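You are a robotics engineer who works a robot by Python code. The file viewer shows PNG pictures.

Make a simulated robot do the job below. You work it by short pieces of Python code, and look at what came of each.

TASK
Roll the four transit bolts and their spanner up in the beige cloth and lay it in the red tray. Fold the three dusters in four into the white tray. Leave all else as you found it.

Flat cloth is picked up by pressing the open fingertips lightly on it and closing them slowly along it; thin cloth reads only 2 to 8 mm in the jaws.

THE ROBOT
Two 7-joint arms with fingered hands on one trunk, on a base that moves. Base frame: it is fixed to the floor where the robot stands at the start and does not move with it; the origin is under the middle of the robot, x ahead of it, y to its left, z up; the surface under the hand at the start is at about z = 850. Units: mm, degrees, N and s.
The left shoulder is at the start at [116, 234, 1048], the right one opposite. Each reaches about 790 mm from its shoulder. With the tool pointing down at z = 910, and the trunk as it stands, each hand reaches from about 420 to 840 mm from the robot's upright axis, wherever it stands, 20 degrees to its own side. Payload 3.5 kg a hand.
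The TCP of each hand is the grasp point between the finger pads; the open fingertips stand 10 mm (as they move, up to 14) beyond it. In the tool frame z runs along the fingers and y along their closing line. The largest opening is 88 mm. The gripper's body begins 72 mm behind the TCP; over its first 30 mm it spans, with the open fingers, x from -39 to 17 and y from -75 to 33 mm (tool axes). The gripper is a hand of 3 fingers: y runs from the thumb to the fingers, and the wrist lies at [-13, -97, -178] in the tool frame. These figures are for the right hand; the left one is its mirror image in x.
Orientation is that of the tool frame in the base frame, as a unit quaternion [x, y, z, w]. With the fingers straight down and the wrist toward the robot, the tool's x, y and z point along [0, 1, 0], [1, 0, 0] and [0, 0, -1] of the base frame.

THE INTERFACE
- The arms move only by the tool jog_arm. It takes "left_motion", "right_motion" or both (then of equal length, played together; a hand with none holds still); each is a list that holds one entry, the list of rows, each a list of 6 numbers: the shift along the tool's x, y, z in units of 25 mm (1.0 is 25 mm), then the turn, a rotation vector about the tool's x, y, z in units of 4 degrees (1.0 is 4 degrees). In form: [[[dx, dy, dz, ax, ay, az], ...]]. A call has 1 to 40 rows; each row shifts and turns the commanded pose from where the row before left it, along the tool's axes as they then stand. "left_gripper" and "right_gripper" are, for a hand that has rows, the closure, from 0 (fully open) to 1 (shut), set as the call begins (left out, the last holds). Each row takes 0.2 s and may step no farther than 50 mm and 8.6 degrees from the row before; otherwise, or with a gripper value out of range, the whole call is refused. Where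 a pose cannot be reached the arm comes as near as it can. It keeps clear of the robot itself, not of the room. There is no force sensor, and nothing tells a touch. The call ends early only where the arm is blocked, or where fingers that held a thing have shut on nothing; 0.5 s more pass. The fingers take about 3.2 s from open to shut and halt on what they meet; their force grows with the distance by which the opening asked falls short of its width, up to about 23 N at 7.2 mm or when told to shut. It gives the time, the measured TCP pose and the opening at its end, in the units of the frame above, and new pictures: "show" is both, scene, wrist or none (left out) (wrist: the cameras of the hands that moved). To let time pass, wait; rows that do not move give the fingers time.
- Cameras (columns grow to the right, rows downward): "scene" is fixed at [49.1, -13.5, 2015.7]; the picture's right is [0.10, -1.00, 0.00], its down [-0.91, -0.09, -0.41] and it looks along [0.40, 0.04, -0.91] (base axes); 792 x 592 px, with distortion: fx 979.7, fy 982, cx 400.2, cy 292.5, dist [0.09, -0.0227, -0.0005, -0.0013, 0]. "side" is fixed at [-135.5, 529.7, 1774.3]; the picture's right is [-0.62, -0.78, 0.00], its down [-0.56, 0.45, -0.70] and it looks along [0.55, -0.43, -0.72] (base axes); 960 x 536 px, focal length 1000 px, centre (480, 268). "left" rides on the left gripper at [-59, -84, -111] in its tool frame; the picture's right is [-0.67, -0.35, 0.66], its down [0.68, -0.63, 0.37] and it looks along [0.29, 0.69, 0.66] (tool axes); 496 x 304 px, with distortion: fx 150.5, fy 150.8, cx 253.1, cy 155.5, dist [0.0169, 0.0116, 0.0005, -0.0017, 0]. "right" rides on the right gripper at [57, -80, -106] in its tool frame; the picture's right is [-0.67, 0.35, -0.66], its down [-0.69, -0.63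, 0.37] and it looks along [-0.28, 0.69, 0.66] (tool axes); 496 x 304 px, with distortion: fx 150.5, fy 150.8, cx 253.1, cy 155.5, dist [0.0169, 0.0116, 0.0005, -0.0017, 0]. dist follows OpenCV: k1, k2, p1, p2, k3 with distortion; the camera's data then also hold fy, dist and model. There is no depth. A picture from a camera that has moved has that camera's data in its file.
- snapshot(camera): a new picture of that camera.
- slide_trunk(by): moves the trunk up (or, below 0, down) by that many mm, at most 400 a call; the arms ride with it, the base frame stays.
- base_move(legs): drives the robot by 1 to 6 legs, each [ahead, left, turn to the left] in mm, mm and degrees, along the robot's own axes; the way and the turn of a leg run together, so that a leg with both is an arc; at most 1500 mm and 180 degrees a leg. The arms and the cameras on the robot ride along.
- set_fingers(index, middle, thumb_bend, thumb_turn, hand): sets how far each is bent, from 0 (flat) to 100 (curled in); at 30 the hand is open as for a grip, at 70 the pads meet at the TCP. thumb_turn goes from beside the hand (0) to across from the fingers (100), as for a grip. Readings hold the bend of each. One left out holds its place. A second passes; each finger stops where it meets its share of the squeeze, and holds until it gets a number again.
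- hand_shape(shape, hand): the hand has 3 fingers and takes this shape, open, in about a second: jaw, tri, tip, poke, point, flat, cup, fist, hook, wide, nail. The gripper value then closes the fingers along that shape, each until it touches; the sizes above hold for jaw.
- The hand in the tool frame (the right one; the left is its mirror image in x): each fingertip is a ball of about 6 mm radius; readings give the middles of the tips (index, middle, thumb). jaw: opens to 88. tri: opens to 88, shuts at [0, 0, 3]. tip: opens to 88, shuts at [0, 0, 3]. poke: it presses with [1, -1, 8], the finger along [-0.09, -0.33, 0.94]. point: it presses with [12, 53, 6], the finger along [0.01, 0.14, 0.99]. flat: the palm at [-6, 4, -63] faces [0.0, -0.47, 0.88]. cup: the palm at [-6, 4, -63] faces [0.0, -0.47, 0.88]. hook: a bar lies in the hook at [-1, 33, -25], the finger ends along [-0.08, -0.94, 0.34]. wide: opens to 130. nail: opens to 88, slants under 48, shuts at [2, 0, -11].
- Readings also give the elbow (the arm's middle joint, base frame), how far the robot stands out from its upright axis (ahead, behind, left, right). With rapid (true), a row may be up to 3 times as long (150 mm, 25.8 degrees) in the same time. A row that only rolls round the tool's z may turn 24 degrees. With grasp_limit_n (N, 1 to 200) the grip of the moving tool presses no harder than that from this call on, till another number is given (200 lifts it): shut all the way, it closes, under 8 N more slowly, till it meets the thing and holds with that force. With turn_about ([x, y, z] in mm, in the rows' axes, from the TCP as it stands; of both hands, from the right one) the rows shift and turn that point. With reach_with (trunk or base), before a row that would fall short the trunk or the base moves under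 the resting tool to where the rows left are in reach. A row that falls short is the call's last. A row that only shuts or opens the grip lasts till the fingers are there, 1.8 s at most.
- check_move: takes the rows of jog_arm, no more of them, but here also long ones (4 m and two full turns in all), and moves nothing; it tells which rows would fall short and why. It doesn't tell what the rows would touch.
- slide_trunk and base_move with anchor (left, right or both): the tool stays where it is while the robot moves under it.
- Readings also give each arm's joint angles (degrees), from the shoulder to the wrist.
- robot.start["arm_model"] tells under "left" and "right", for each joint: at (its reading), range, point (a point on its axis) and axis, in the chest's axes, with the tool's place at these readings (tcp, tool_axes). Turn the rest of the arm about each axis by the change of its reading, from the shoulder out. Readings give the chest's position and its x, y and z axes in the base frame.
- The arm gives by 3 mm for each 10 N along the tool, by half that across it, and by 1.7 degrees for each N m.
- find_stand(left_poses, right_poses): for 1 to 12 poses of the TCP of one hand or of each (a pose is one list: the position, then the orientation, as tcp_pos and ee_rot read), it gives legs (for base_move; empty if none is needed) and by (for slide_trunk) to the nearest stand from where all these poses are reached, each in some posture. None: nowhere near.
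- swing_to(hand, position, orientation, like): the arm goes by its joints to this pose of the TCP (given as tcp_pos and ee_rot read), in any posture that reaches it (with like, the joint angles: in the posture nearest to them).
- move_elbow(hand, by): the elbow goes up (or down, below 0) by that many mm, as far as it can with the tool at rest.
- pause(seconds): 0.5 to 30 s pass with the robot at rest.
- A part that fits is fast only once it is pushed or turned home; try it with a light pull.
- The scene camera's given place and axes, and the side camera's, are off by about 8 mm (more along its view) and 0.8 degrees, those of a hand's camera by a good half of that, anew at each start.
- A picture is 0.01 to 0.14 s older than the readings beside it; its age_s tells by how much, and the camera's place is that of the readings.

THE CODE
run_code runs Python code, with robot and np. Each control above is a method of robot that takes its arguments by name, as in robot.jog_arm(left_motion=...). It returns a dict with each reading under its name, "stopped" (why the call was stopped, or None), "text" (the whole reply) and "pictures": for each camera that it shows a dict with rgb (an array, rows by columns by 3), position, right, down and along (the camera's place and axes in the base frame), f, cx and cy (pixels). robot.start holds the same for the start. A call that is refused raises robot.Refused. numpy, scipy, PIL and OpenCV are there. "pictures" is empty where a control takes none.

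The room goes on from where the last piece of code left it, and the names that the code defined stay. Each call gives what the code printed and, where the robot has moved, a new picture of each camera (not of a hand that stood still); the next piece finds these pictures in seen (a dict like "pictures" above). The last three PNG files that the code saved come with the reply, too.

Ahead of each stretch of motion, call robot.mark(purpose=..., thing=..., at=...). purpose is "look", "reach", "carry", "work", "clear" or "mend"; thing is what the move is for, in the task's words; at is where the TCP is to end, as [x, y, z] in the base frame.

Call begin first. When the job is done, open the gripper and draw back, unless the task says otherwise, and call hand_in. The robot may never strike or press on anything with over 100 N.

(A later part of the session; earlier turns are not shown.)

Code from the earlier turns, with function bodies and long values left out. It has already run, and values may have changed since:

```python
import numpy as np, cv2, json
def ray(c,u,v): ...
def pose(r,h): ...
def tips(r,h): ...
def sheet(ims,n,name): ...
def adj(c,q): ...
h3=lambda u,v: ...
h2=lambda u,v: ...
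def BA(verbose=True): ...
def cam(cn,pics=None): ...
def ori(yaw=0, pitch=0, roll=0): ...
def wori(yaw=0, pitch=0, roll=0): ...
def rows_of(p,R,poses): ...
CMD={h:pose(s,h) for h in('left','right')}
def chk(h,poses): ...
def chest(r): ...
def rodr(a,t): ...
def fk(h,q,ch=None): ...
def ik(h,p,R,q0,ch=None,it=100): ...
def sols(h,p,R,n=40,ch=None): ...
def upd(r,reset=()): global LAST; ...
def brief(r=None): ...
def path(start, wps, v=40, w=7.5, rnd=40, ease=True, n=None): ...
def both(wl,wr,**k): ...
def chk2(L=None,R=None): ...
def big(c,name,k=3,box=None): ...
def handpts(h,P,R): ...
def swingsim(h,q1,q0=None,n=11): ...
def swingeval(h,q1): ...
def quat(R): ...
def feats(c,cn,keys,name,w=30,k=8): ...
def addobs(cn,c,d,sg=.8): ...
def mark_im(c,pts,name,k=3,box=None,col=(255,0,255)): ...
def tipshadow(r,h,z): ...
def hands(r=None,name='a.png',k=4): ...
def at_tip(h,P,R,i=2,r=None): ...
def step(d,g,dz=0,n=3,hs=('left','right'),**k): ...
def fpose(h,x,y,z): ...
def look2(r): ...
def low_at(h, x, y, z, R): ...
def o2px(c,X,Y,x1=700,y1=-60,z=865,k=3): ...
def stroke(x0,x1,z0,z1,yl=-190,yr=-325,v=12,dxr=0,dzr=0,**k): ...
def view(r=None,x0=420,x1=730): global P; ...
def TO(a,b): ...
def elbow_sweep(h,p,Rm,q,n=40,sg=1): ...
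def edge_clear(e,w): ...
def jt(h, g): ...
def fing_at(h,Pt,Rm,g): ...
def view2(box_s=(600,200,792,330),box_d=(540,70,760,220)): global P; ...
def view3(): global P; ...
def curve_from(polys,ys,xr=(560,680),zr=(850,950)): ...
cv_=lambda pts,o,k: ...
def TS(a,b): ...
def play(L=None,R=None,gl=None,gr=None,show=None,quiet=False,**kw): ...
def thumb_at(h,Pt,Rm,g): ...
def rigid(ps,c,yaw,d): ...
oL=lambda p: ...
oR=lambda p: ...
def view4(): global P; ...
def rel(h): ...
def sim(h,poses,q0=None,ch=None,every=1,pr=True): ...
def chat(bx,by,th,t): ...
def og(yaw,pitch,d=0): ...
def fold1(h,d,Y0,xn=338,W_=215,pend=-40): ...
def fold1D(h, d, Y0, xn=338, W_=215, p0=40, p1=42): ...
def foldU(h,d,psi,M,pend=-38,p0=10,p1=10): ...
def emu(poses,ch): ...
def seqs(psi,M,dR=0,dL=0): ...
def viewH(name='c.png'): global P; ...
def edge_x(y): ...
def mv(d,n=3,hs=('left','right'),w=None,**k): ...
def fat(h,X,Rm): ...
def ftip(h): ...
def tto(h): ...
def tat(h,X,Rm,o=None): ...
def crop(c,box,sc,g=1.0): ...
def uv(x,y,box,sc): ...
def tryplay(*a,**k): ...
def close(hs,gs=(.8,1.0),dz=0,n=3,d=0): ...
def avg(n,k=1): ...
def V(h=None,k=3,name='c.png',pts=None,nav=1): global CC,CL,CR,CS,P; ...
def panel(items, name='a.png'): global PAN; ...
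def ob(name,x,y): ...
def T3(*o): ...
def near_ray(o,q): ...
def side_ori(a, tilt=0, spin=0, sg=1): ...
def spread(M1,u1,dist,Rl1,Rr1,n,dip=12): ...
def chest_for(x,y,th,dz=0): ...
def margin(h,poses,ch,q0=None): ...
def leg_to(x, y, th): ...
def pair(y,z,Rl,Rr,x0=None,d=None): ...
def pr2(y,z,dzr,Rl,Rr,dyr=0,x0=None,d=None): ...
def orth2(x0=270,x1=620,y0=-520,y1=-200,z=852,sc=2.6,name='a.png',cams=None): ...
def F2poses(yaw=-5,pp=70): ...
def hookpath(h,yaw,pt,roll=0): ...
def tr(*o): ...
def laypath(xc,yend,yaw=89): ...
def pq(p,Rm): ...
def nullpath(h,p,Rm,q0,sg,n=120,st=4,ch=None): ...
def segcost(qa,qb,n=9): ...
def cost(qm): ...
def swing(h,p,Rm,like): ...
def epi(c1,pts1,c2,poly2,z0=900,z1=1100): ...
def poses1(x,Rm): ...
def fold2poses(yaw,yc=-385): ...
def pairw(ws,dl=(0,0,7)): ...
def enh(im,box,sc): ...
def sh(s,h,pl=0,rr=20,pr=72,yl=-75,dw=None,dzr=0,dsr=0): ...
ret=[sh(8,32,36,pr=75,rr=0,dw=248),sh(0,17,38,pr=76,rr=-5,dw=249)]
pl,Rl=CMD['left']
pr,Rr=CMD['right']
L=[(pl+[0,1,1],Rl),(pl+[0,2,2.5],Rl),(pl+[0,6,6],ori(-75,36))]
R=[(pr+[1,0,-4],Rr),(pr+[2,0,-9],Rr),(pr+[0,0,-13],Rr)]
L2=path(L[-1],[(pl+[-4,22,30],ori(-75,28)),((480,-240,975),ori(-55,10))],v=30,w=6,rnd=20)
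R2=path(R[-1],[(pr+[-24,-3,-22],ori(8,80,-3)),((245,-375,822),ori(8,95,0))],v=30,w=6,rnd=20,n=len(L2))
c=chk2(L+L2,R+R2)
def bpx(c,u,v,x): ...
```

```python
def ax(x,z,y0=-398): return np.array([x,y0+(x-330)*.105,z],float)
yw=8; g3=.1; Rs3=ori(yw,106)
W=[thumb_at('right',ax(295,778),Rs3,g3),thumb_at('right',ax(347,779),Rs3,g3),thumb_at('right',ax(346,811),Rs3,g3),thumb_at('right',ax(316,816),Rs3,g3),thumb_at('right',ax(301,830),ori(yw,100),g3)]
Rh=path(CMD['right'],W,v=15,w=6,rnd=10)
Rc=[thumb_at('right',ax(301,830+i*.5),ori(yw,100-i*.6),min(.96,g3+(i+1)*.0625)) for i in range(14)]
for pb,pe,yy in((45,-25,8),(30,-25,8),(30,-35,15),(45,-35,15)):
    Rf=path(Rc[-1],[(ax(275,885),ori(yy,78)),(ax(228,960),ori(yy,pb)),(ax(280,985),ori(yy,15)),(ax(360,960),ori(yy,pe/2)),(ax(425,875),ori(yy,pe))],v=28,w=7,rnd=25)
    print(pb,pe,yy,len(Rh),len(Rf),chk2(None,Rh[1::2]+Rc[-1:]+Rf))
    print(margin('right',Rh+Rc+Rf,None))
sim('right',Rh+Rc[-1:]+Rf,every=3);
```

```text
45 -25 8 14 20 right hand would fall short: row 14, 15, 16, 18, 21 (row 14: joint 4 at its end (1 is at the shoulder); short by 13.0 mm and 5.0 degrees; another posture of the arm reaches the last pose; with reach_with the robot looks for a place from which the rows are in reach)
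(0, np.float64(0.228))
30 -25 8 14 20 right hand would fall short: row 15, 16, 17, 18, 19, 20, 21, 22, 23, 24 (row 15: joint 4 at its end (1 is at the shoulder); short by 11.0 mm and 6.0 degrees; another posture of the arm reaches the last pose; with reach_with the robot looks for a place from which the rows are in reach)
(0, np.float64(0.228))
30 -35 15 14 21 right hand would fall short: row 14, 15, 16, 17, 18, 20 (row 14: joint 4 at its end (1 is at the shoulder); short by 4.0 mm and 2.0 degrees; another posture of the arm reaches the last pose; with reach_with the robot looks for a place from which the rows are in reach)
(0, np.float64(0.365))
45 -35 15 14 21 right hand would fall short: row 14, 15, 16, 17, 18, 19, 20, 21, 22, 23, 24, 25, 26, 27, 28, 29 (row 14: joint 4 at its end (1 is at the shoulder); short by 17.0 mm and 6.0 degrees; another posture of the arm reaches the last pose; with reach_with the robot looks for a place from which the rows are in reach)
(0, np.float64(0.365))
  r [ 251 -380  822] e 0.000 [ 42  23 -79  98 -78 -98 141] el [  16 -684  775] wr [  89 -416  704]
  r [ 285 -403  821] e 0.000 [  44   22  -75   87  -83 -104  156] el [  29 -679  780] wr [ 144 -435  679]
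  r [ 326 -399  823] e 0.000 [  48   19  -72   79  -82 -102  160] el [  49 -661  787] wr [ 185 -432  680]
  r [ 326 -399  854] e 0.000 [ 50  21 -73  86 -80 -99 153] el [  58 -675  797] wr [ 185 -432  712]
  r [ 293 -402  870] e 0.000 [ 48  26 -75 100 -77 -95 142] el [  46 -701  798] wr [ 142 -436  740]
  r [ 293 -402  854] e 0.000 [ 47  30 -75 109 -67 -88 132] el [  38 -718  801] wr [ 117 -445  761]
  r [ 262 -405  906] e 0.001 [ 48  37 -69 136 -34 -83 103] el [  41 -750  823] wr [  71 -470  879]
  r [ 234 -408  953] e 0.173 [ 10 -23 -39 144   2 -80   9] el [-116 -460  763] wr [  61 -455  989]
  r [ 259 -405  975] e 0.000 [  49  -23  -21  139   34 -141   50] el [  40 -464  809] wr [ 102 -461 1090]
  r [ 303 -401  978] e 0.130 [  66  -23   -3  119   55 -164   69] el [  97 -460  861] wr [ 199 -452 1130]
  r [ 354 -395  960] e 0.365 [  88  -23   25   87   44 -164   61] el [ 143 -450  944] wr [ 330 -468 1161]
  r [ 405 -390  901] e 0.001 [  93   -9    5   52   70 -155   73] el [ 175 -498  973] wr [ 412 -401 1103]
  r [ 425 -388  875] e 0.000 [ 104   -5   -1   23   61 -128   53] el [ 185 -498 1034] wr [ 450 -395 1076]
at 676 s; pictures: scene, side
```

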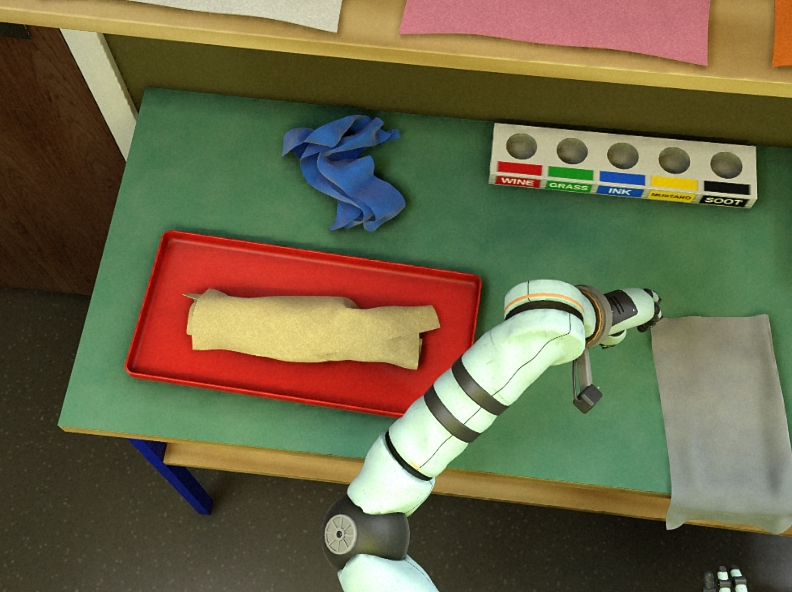

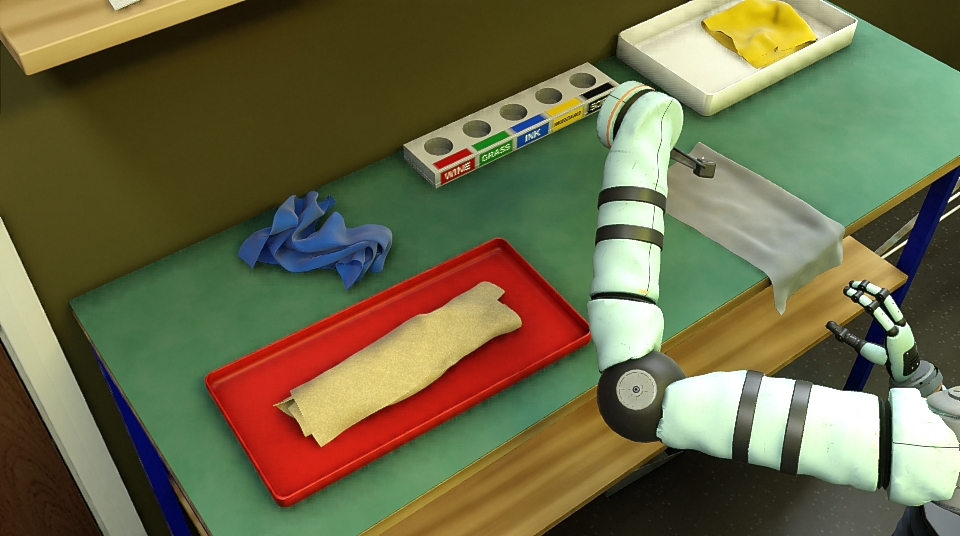

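```python
for p1,p2,p3,pe,yy in((88,50,12,-25,8),(88,55,20,-30,8),(85,50,15,-35,8),(88,55,20,-25,15)):
    Rf=path(Rc[-1],[(ax(272,885),ori(yy,92)),(ax(224,950),ori(yy,p1)),(ax(290,980),ori(yy,p2)),(ax(360,955),ori(yy,p3)),(ax(420,875),ori(yy,pe))],v=28,w=7,rnd=25)
    print(p1,p2,p3,pe,yy,len(Rh),len(Rf),chk2(None,Rh[1::2]+Rc[-1:]+Rf))
    print(margin('right',Rh+Rc+Rf,None))
sim('right',Rh+Rc[-1:]+Rf,every=3);
```

```text
88 50 12 -25 8 14 22 every row is in reach
(2, np.float64(0.001))
88 55 20 -30 8 14 23 every row is in reach
(3, np.float64(0.001))
85 50 15 -35 8 14 23 every row is in reach
(2, np.float64(0.001))
88 55 20 -25 15 14 22 every row is in reach
(1, np.float64(0.001))
  r [ 251 -380  822] e 0.000 [ 42  23 -79  98 -78 -98 141] el [  16 -684  775] wr [  89 -416  704]
  r [ 285 -403  821] e 0.000 [  44   22  -75   87  -83 -104  156] el [  29 -679  780] wr [ 144 -435  679]
  r [ 326 -399  823] e 0.000 [  48   19  -72   79  -82 -102  160] el [  49 -661  787] wr [ 185 -432  680]
  r [ 326 -399  854] e 0.000 [ 50  21 -73  86 -80 -99 153] el [  58 -675  797] wr [ 185 -432  712]
  r [ 293 -402  870] e 0.000 [ 48  26 -75 100 -77 -95 142] el [  46 -701  798] wr [ 142 -436  740]
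  r [ 290 -402  857] e 0.000 [ 47  30 -76 107 -70 -90 136] el [  39 -717  801] wr [ 121 -446  754]
  r [ 242 -407  926] e 0.000 [ 49  37 -76 129 -63 -85 121] el [  39 -751  823] wr [  72 -466  831]
  r [ 251 -406  962] e 0.000 [ 52  36 -66 142 -32 -86  99] el [  57 -744  831] wr [  64 -470  917]
  r [ 293 -402  977] e 0.000 [  63   32  -51  141   16 -101   91] el [ 112 -719  869] wr [ 103 -466 1006]
  r [ 336 -397  964] e 0.000 [  72   28  -41  128   49 -111   89] el [ 146 -694  903] wr [ 168 -456 1062]
  r [ 372 -394  939] e 0.000 [  80   24  -37  109   72 -118   86] el [ 171 -665  936] wr [ 250 -439 1095]
  r [ 400 -391  902] e 0.000 [  87   18  -38   83   88 -122   80] el [ 187 -626  965] wr [ 340 -420 1094]
  r [ 420 -389  875] e 0.000 [  95   10  -38   55   94 -123   70] el [ 196 -576  995] wr [ 411 -404 1077]
at 676 s; pictures: scene, side
```

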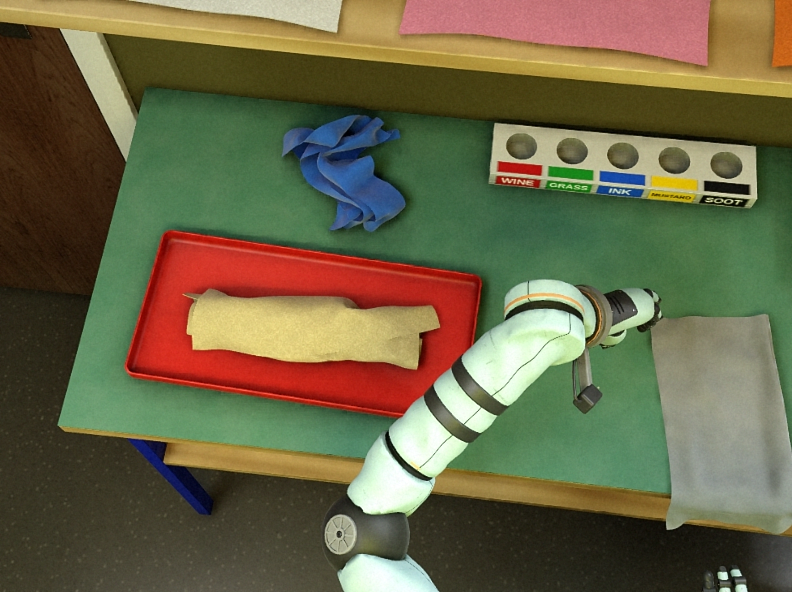

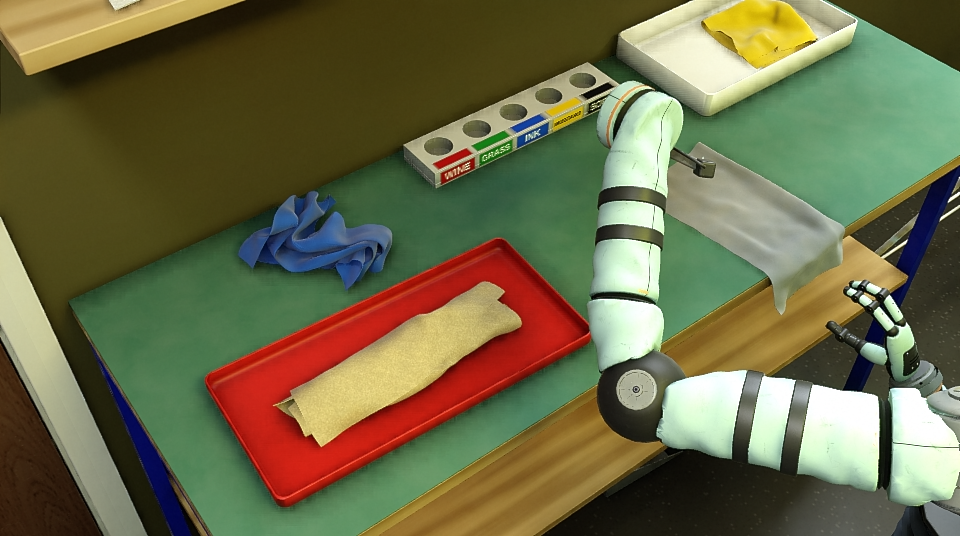

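```python
robot.mark(purpose='reach',thing='grey duster, overhanging end, both layers',at=[float(x) for x in Rc[-1][0]])
r=tryplay(None,Rh,gr=g3,quiet=True); brief(); print(tips(r,'right'))
V(False,nav=2)
panel([('right',(140,100,340,304),4),('side',(730,190,900,340),5)],'b.png')
```

```text
t 678.8 stopped None base [-180.1, -344.3, -9.5] chest [-122.1, -352.5, 1042.6]
  left [ 480.4 -239.6  975. ] err [0.4 0.4 0. ] 0.5 w 26.8 q [72, 59, -22, 91, 109, -89, 18] el [223.0, 31.0, 992.0]
  right [ 290.9 -401.9  874.5] err [0.2 0.6 0. ] 0.2 w 79.0 q [48, 27, -74, 104, -76, -94, 139] el [42.0, -705.0, 798.0]
[[ 286.1 -398.   920.8]
 [ 287.2 -411.8  919.6]
 [ 300.6 -400.8  828.8]]
at 679 s; pictures: scene, right, side, b.png
```

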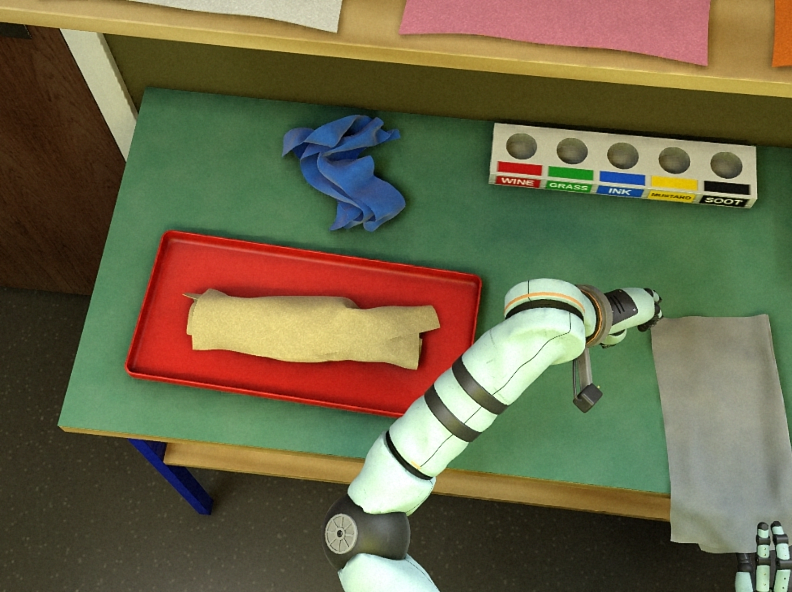

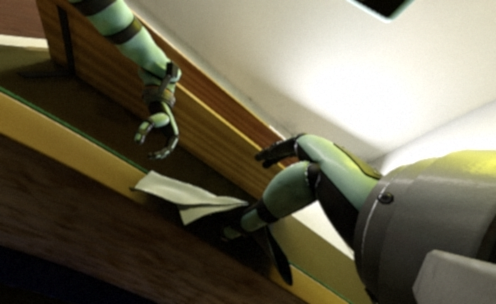

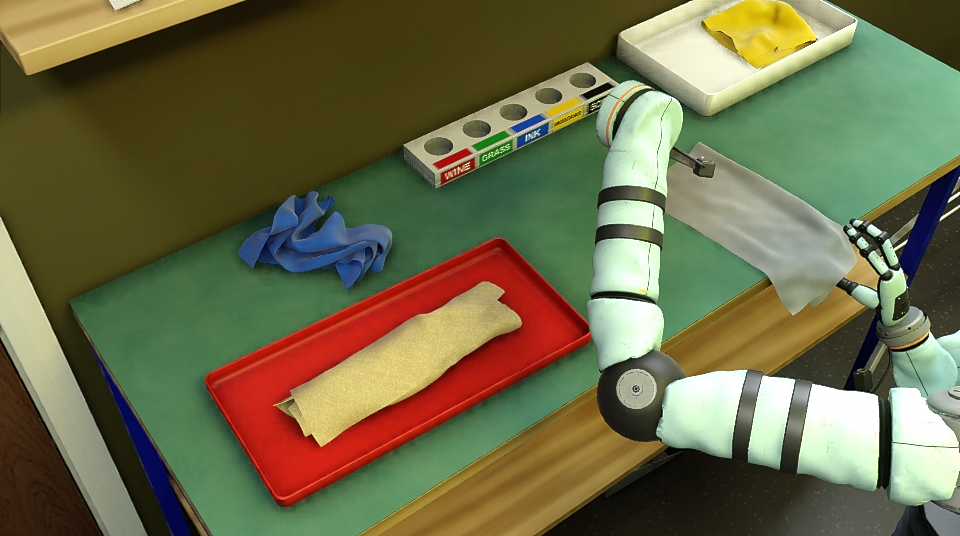

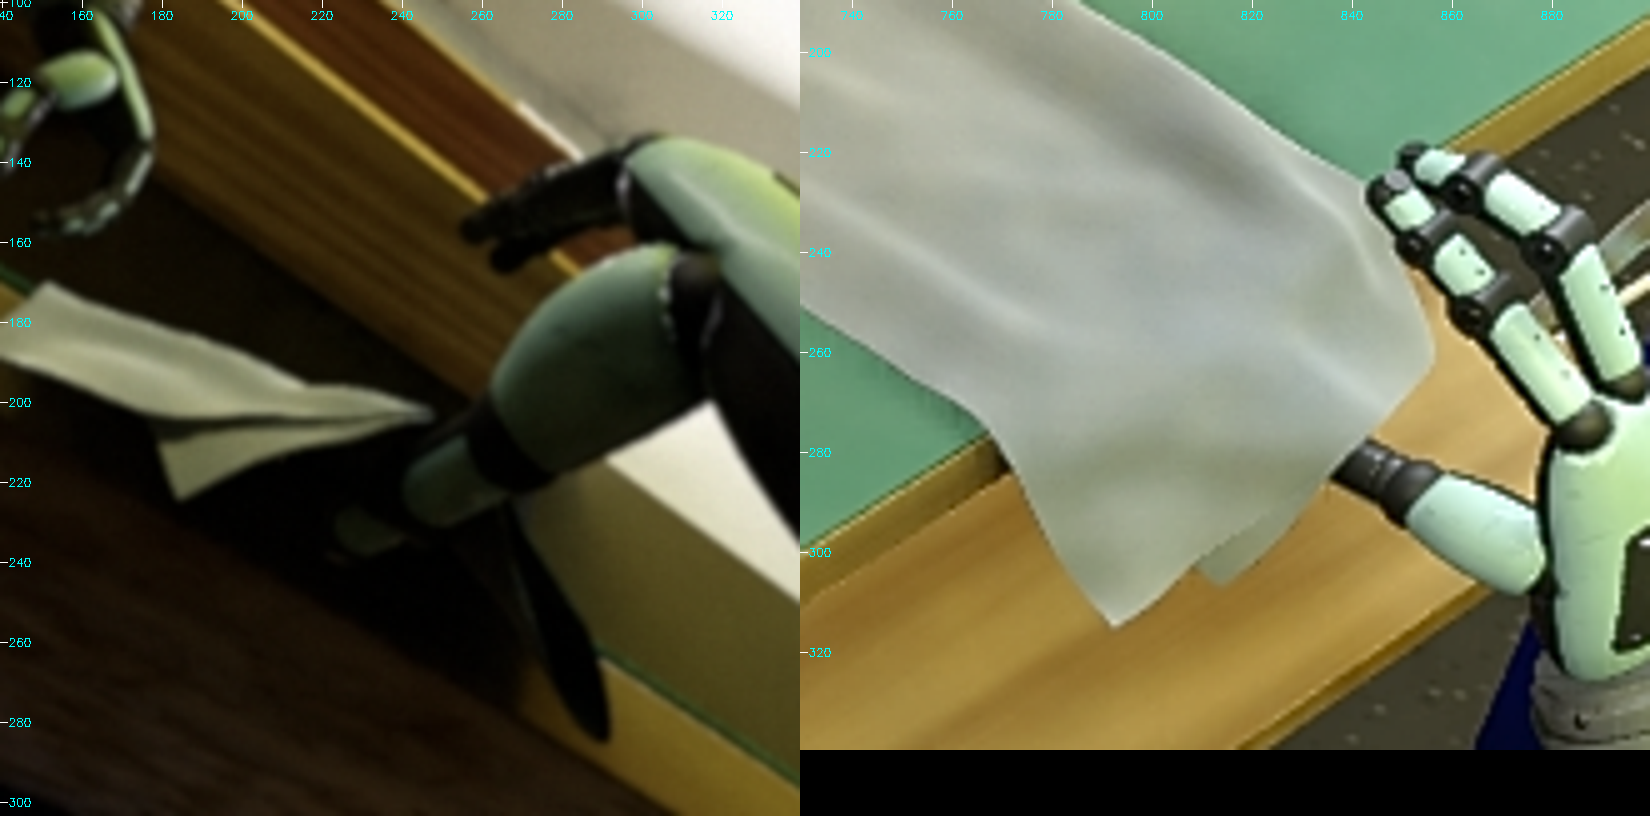

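```python
Rc=[thumb_at('right',ax(301-min(i+1,10)*.6,830+i*.6),ori(yw,100-i*.6),min(.97,g3+(i+1)*.0625)) for i in range(14)]
r=tryplay(None,Rc,gr=1.0,quiet=True); brief(); print(tips(r,'right'))
Rf=path(CMD['right'],[(ax(275,880),ori(8,90)),(ax(230,945),ori(8,87))],v=26,w=7,rnd=25)
c=chk2(None,Rf); print(c)
if 'every row' in c:
    robot.mark(purpose='work',thing='grey duster, second fold',at=[420,-389,872])
    r=tryplay(None,Rf,quiet=True); brief()
V(False,nav=2)
orth2(200,560,-500,-270,853,2.6,'a.png')
panel([('right',(100,130,340,304),4),('side',(680,150,930,340),4)],'b.png')
```

```text
t 682.6 stopped None base [-180.1, -344.3, -9.5] chest [-122.0, -352.5, 1042.5]
  left [ 480.5 -239.6  975. ] err [0.5 0.4 0. ] 0.5 w 26.8 q [72, 59, -22, 91, 109, -89, 18] el [223.0, 31.0, 992.0]
  right [ 292.7 -401.9  845.4] err [0.5 0.2 0.4] 0.2 w 0.0 q [46, 28, -76, 105, -71, -91, 136] el [34.0, -708.0, 794.0]
[[ 295.7 -396.6  847.4]
 [ 297.9 -410.7  845.8]
 [ 296.1 -401.5  836.6]]
every row is in reach
t 684.4 stopped None base [-180.1, -344.3, -9.5] chest [-122.2, -352.5, 1042.6]
  left [ 480.5 -239.6  975. ] err [0.5 0.4 0. ] 0.5 w 26.8 q [72, 59, -22, 91, 109, -89, 18] el [223.0, 31.0, 992.0]
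  right [ 230.4 -408.1  945.8] err [0.4 0.4 0.8] 0.1 w 0.0 q [47, 32, -75, 135, -58, -90, 107] el [35.0, -728.0, 805.0]
at 685 s; pictures: scene, right, side, a.png, b.png
```

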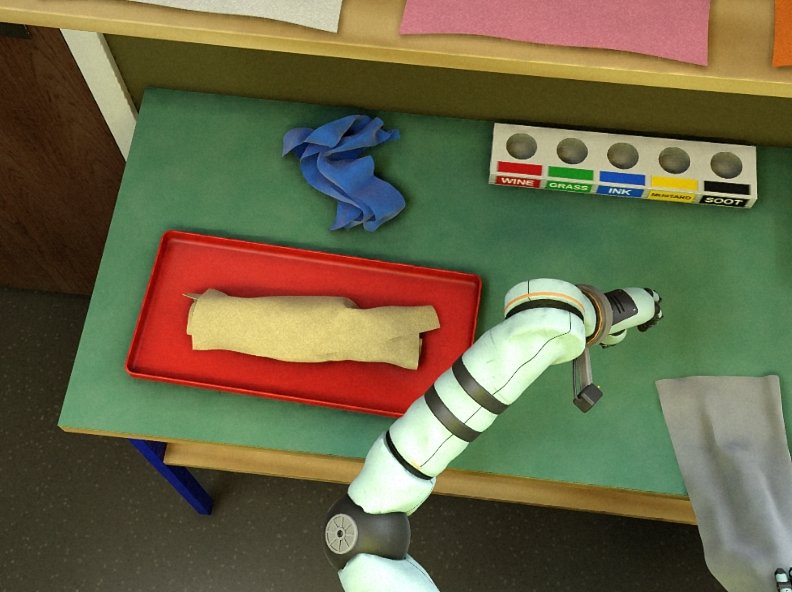

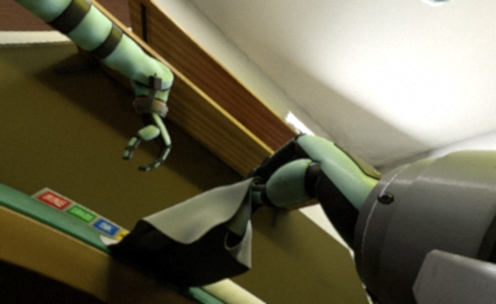

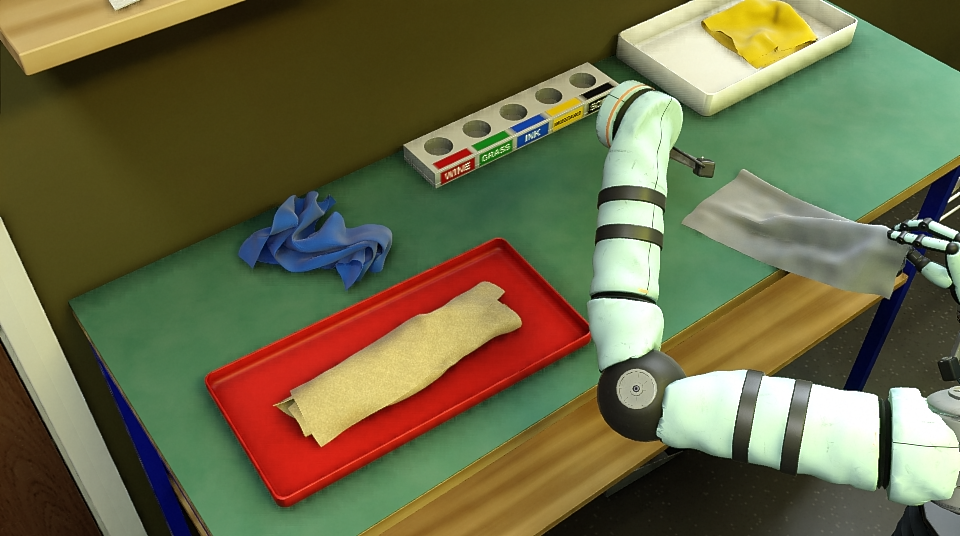

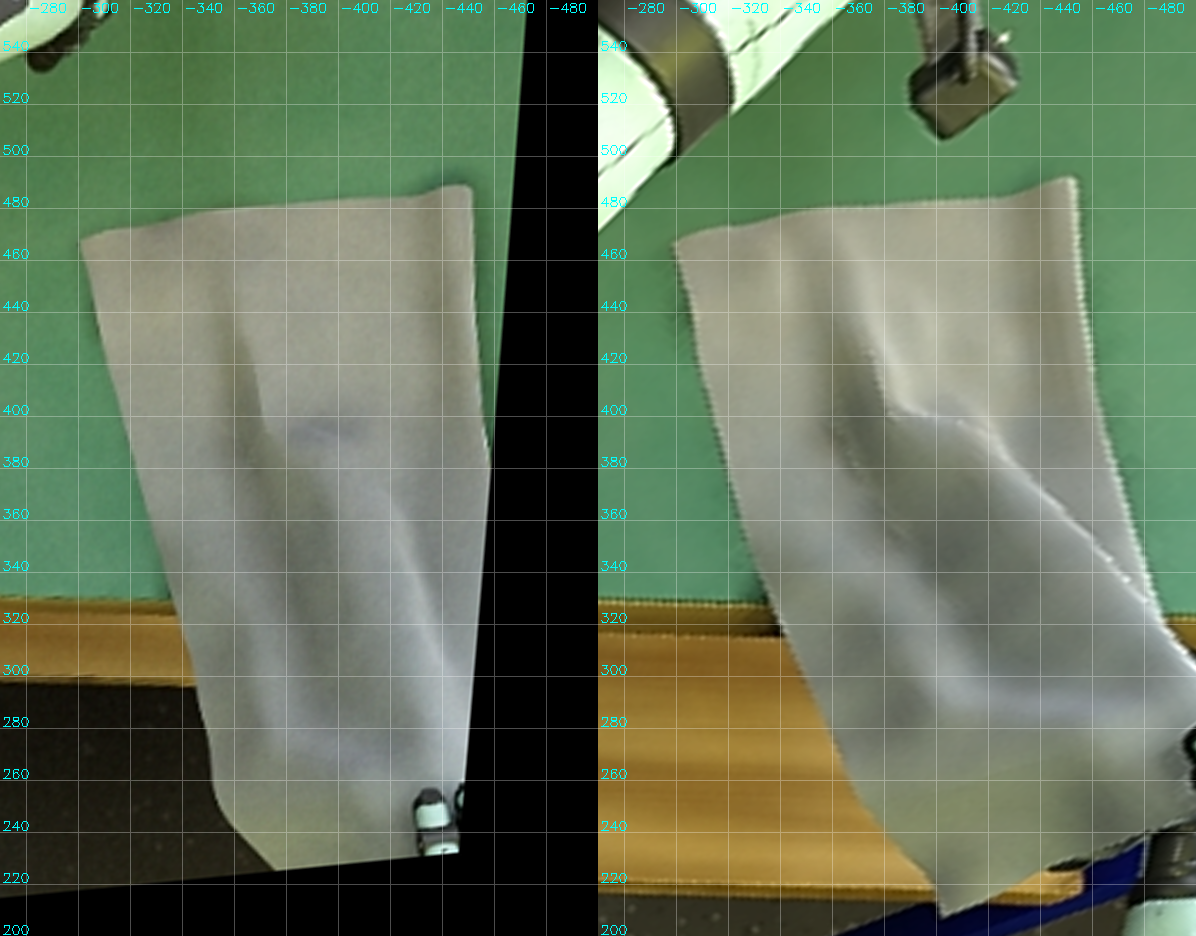

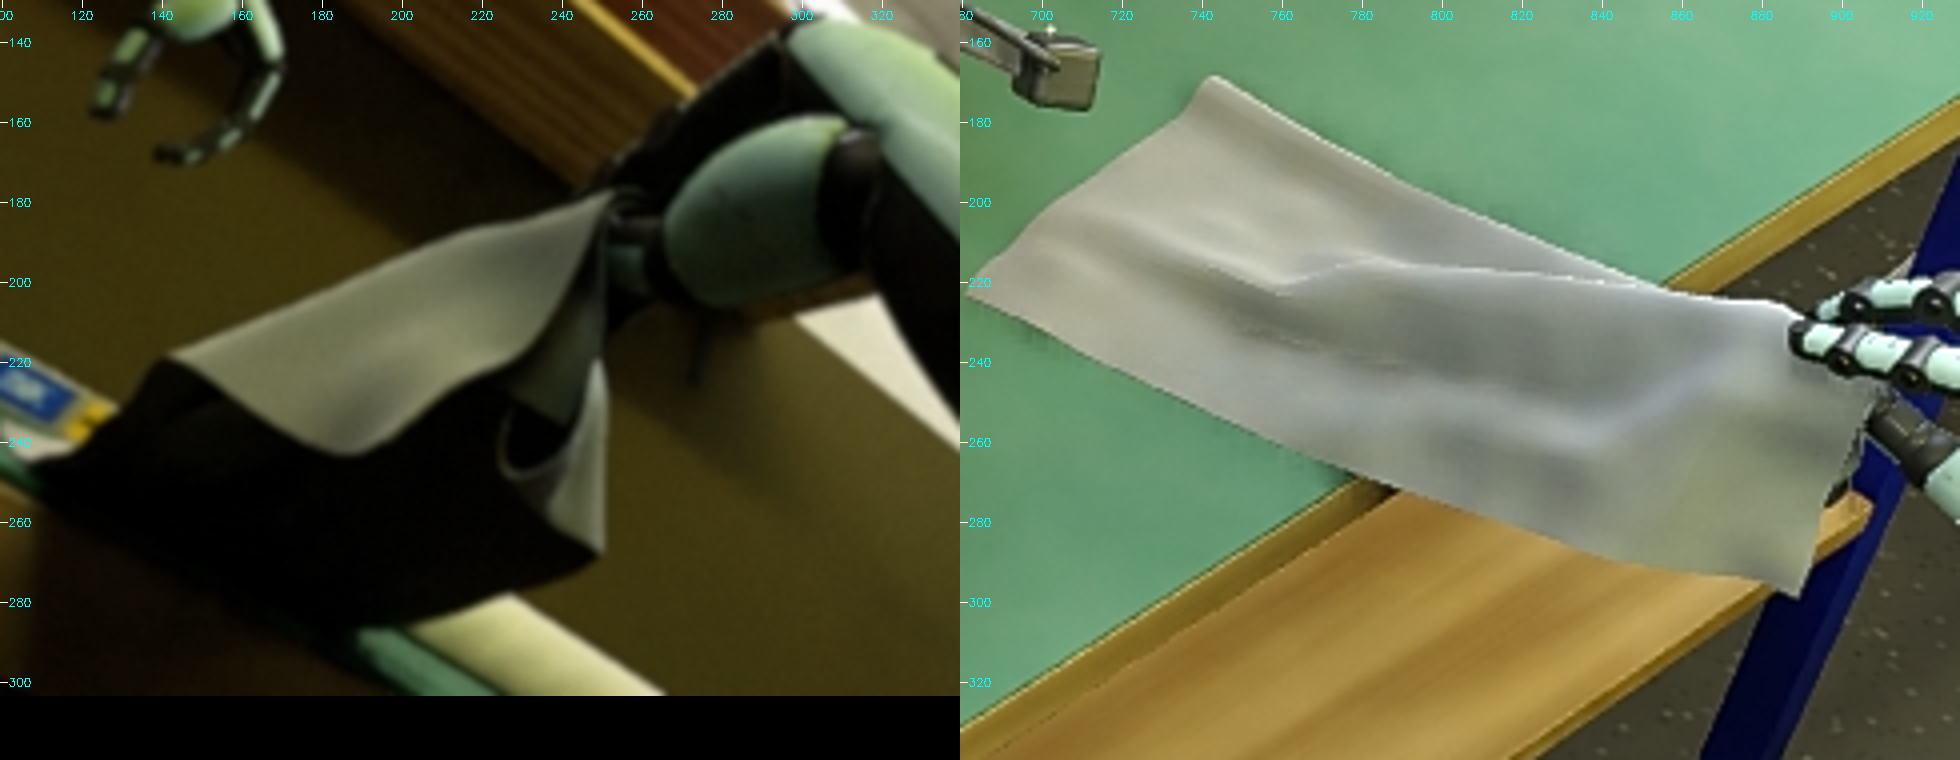

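```python
Rf=path(CMD['right'],[(ax(190,908),ori(8,92))],v=20,w=7,rnd=25)
Rg=path(Rf[-1],[(ax(235,945),ori(8,80)),(ax(290,968),ori(8,50)),(ax(355,945),ori(8,15)),(ax(410,880),ori(8,-25))],v=28,w=7,rnd=25)
c=chk2(None,Rf+Rg); print(c)
if 'every row' in c:
    r=tryplay(None,Rf,quiet=True); brief()
    V(False,nav=2)
    orth2(160,520,-500,-270,853,2.6,'a.png')
    panel([('right',(100,130,340,304),4),('side',(680,150,960,380),4)],'b.png')
```

```text
every row is in reach
t 685.9 stopped None base [-180.1, -344.3, -9.5] chest [-122.3, -352.6, 1042.6]
  left [ 480.4 -239.7  975.1] err [0.4 0.3 0.1] 0.5 w 26.8 q [72, 59, -22, 91, 109, -89, 18] el [223.0, 31.0, 992.0]
  right [ 190.1 -413.   908.3] err [ 0.1 -0.3  0.3] 0.2 w 0.0 q [42, 33, -83, 130, -72, -95, 117] el [5.0, -737.0, 793.0]
at 686 s; pictures: scene, right, side, a.png
```

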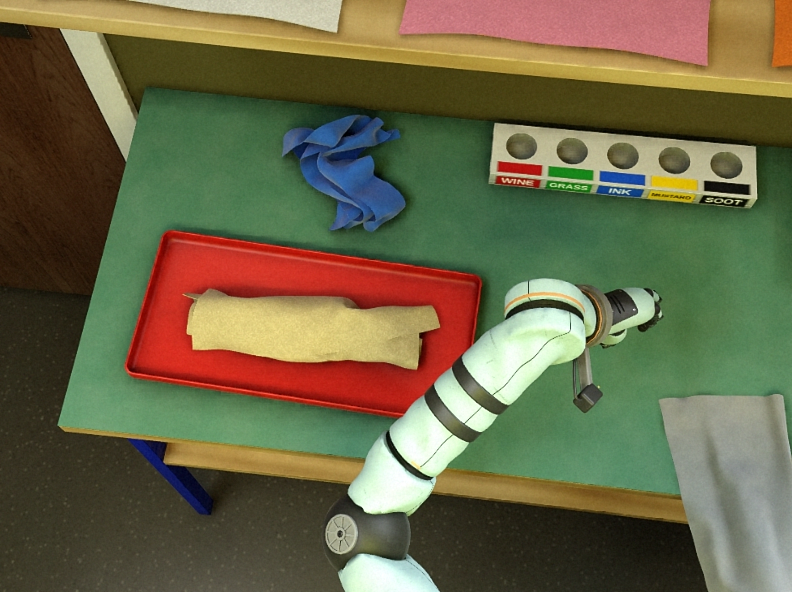

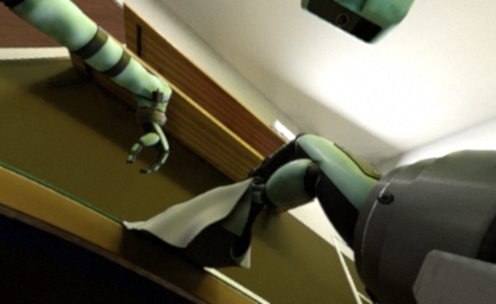

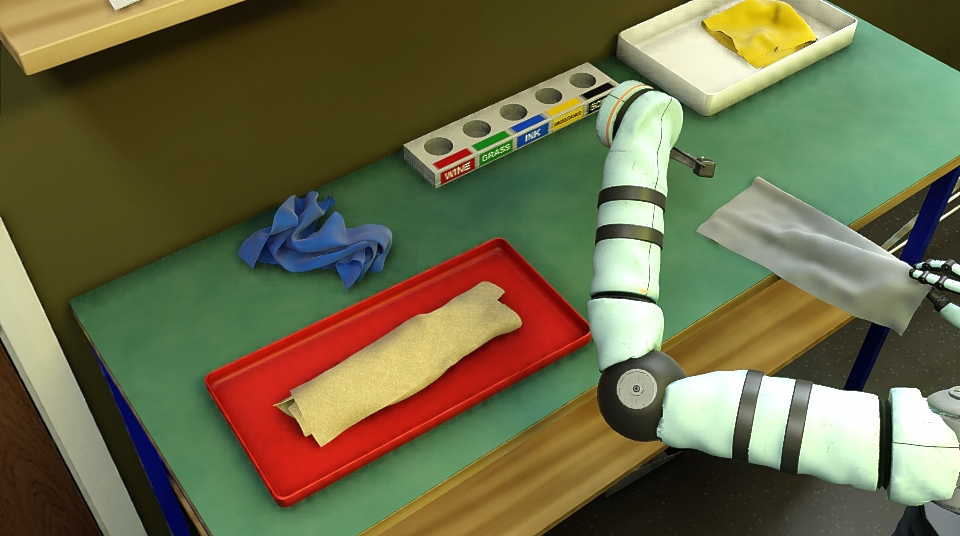

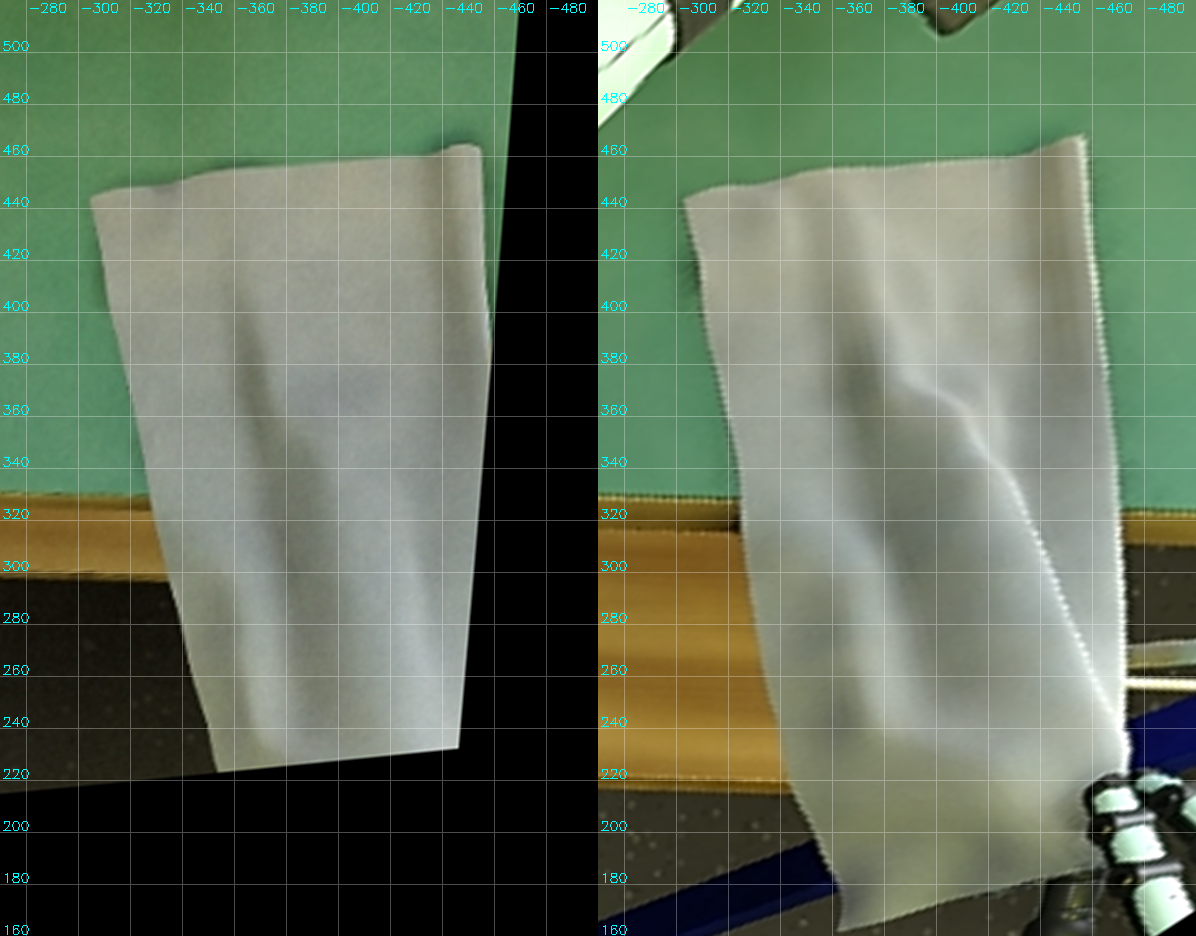

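```python
for pe in(-50,-45,-40,-35,-30):
    Rg=path(CMD['right'],[(ax(238,950),ori(8,80)),(ax(292,976),ori(8,48)),(ax(355,968,-396),ori(8,5)),(ax(408,930,-394),ori(8,pe+12)),(ax(428,895,-393),ori(8,pe))],v=28,w=7.5,rnd=25)
    c=chk2(None,Rg+[(ax(433,868,-393),ori(8,pe))]); print(pe,len(Rg),c)
    if 'every row' in c: break
if 'every row' in c:
    r=tryplay(None,Rg,quiet=True); brief()
    V(False,nav=2)
    orth2(260,520,-500,-270,853,3,'a.png')
    panel([('left',(240,0,496,240),4),('side',(680,130,900,320),4)],'b.png')
```

```text
-50 21 right hand would fall short: row 19, 20, 21, 22 (row 19: the arm is stretched; short by 5.0 mm and 2.0 degrees; no clear posture reaches the last pose from here; it does with the base 71.0 mm ahead and 71.0 to the left; it does with the tool turned by [4.0, -30.0, 0.0] degrees about the base axes; with reach_with the robot looks for a place from which the rows are in reach)
-45 21 right hand would fall short: row 20, 21, 22 (row 20: the arm is stretched; short by 15.0 mm and 4.0 degrees; no clear posture reaches the last pose from here; it does with the base 100.0 mm ahead and 0.0 to the left; it does with the tool turned by [18.0, -19.0, -15.0] degrees about the base axes; with reach_with the robot looks for a place from which the rows are in reach)
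-40 20 right hand would fall short: row 19, 20, 21 (row 19: the arm is stretched; short by 4.0 mm and 1.0 degrees; the last pose is in reach with the trunk moved by -100.0 mm; with reach_with the robot looks for a place from which the rows are in reach)
-35 19 right hand would fall short: row 20 (row 20: the arm is stretched; short by 9.0 mm and 0.0 degrees; the last pose is in reach with the trunk moved by -50.0 mm; with reach_with the robot looks for a place from which the rows are in reach)
-30 19 every row is in reach
t 691.1 stopped None base [-180.1, -344.3, -9.5] chest [-120.8, -352.0, 1042.2]
  left [ 480.6 -239.5  974.9] err [ 0.6  0.5 -0.1] 0.5 w 26.8 q [72, 60, -22, 91, 109, -89, 18] el [223.0, 32.0, 992.0]
  right [ 428.2 -382.5  896. ] err [0.2 0.2 1. ] 0.3 w 0.0 q [100, 2, -24, 42, 87, -134, 75] el [193.0, -534.0, 1015.0]
at 691 s; pictures: scene, right, side, a.png, b.png
```

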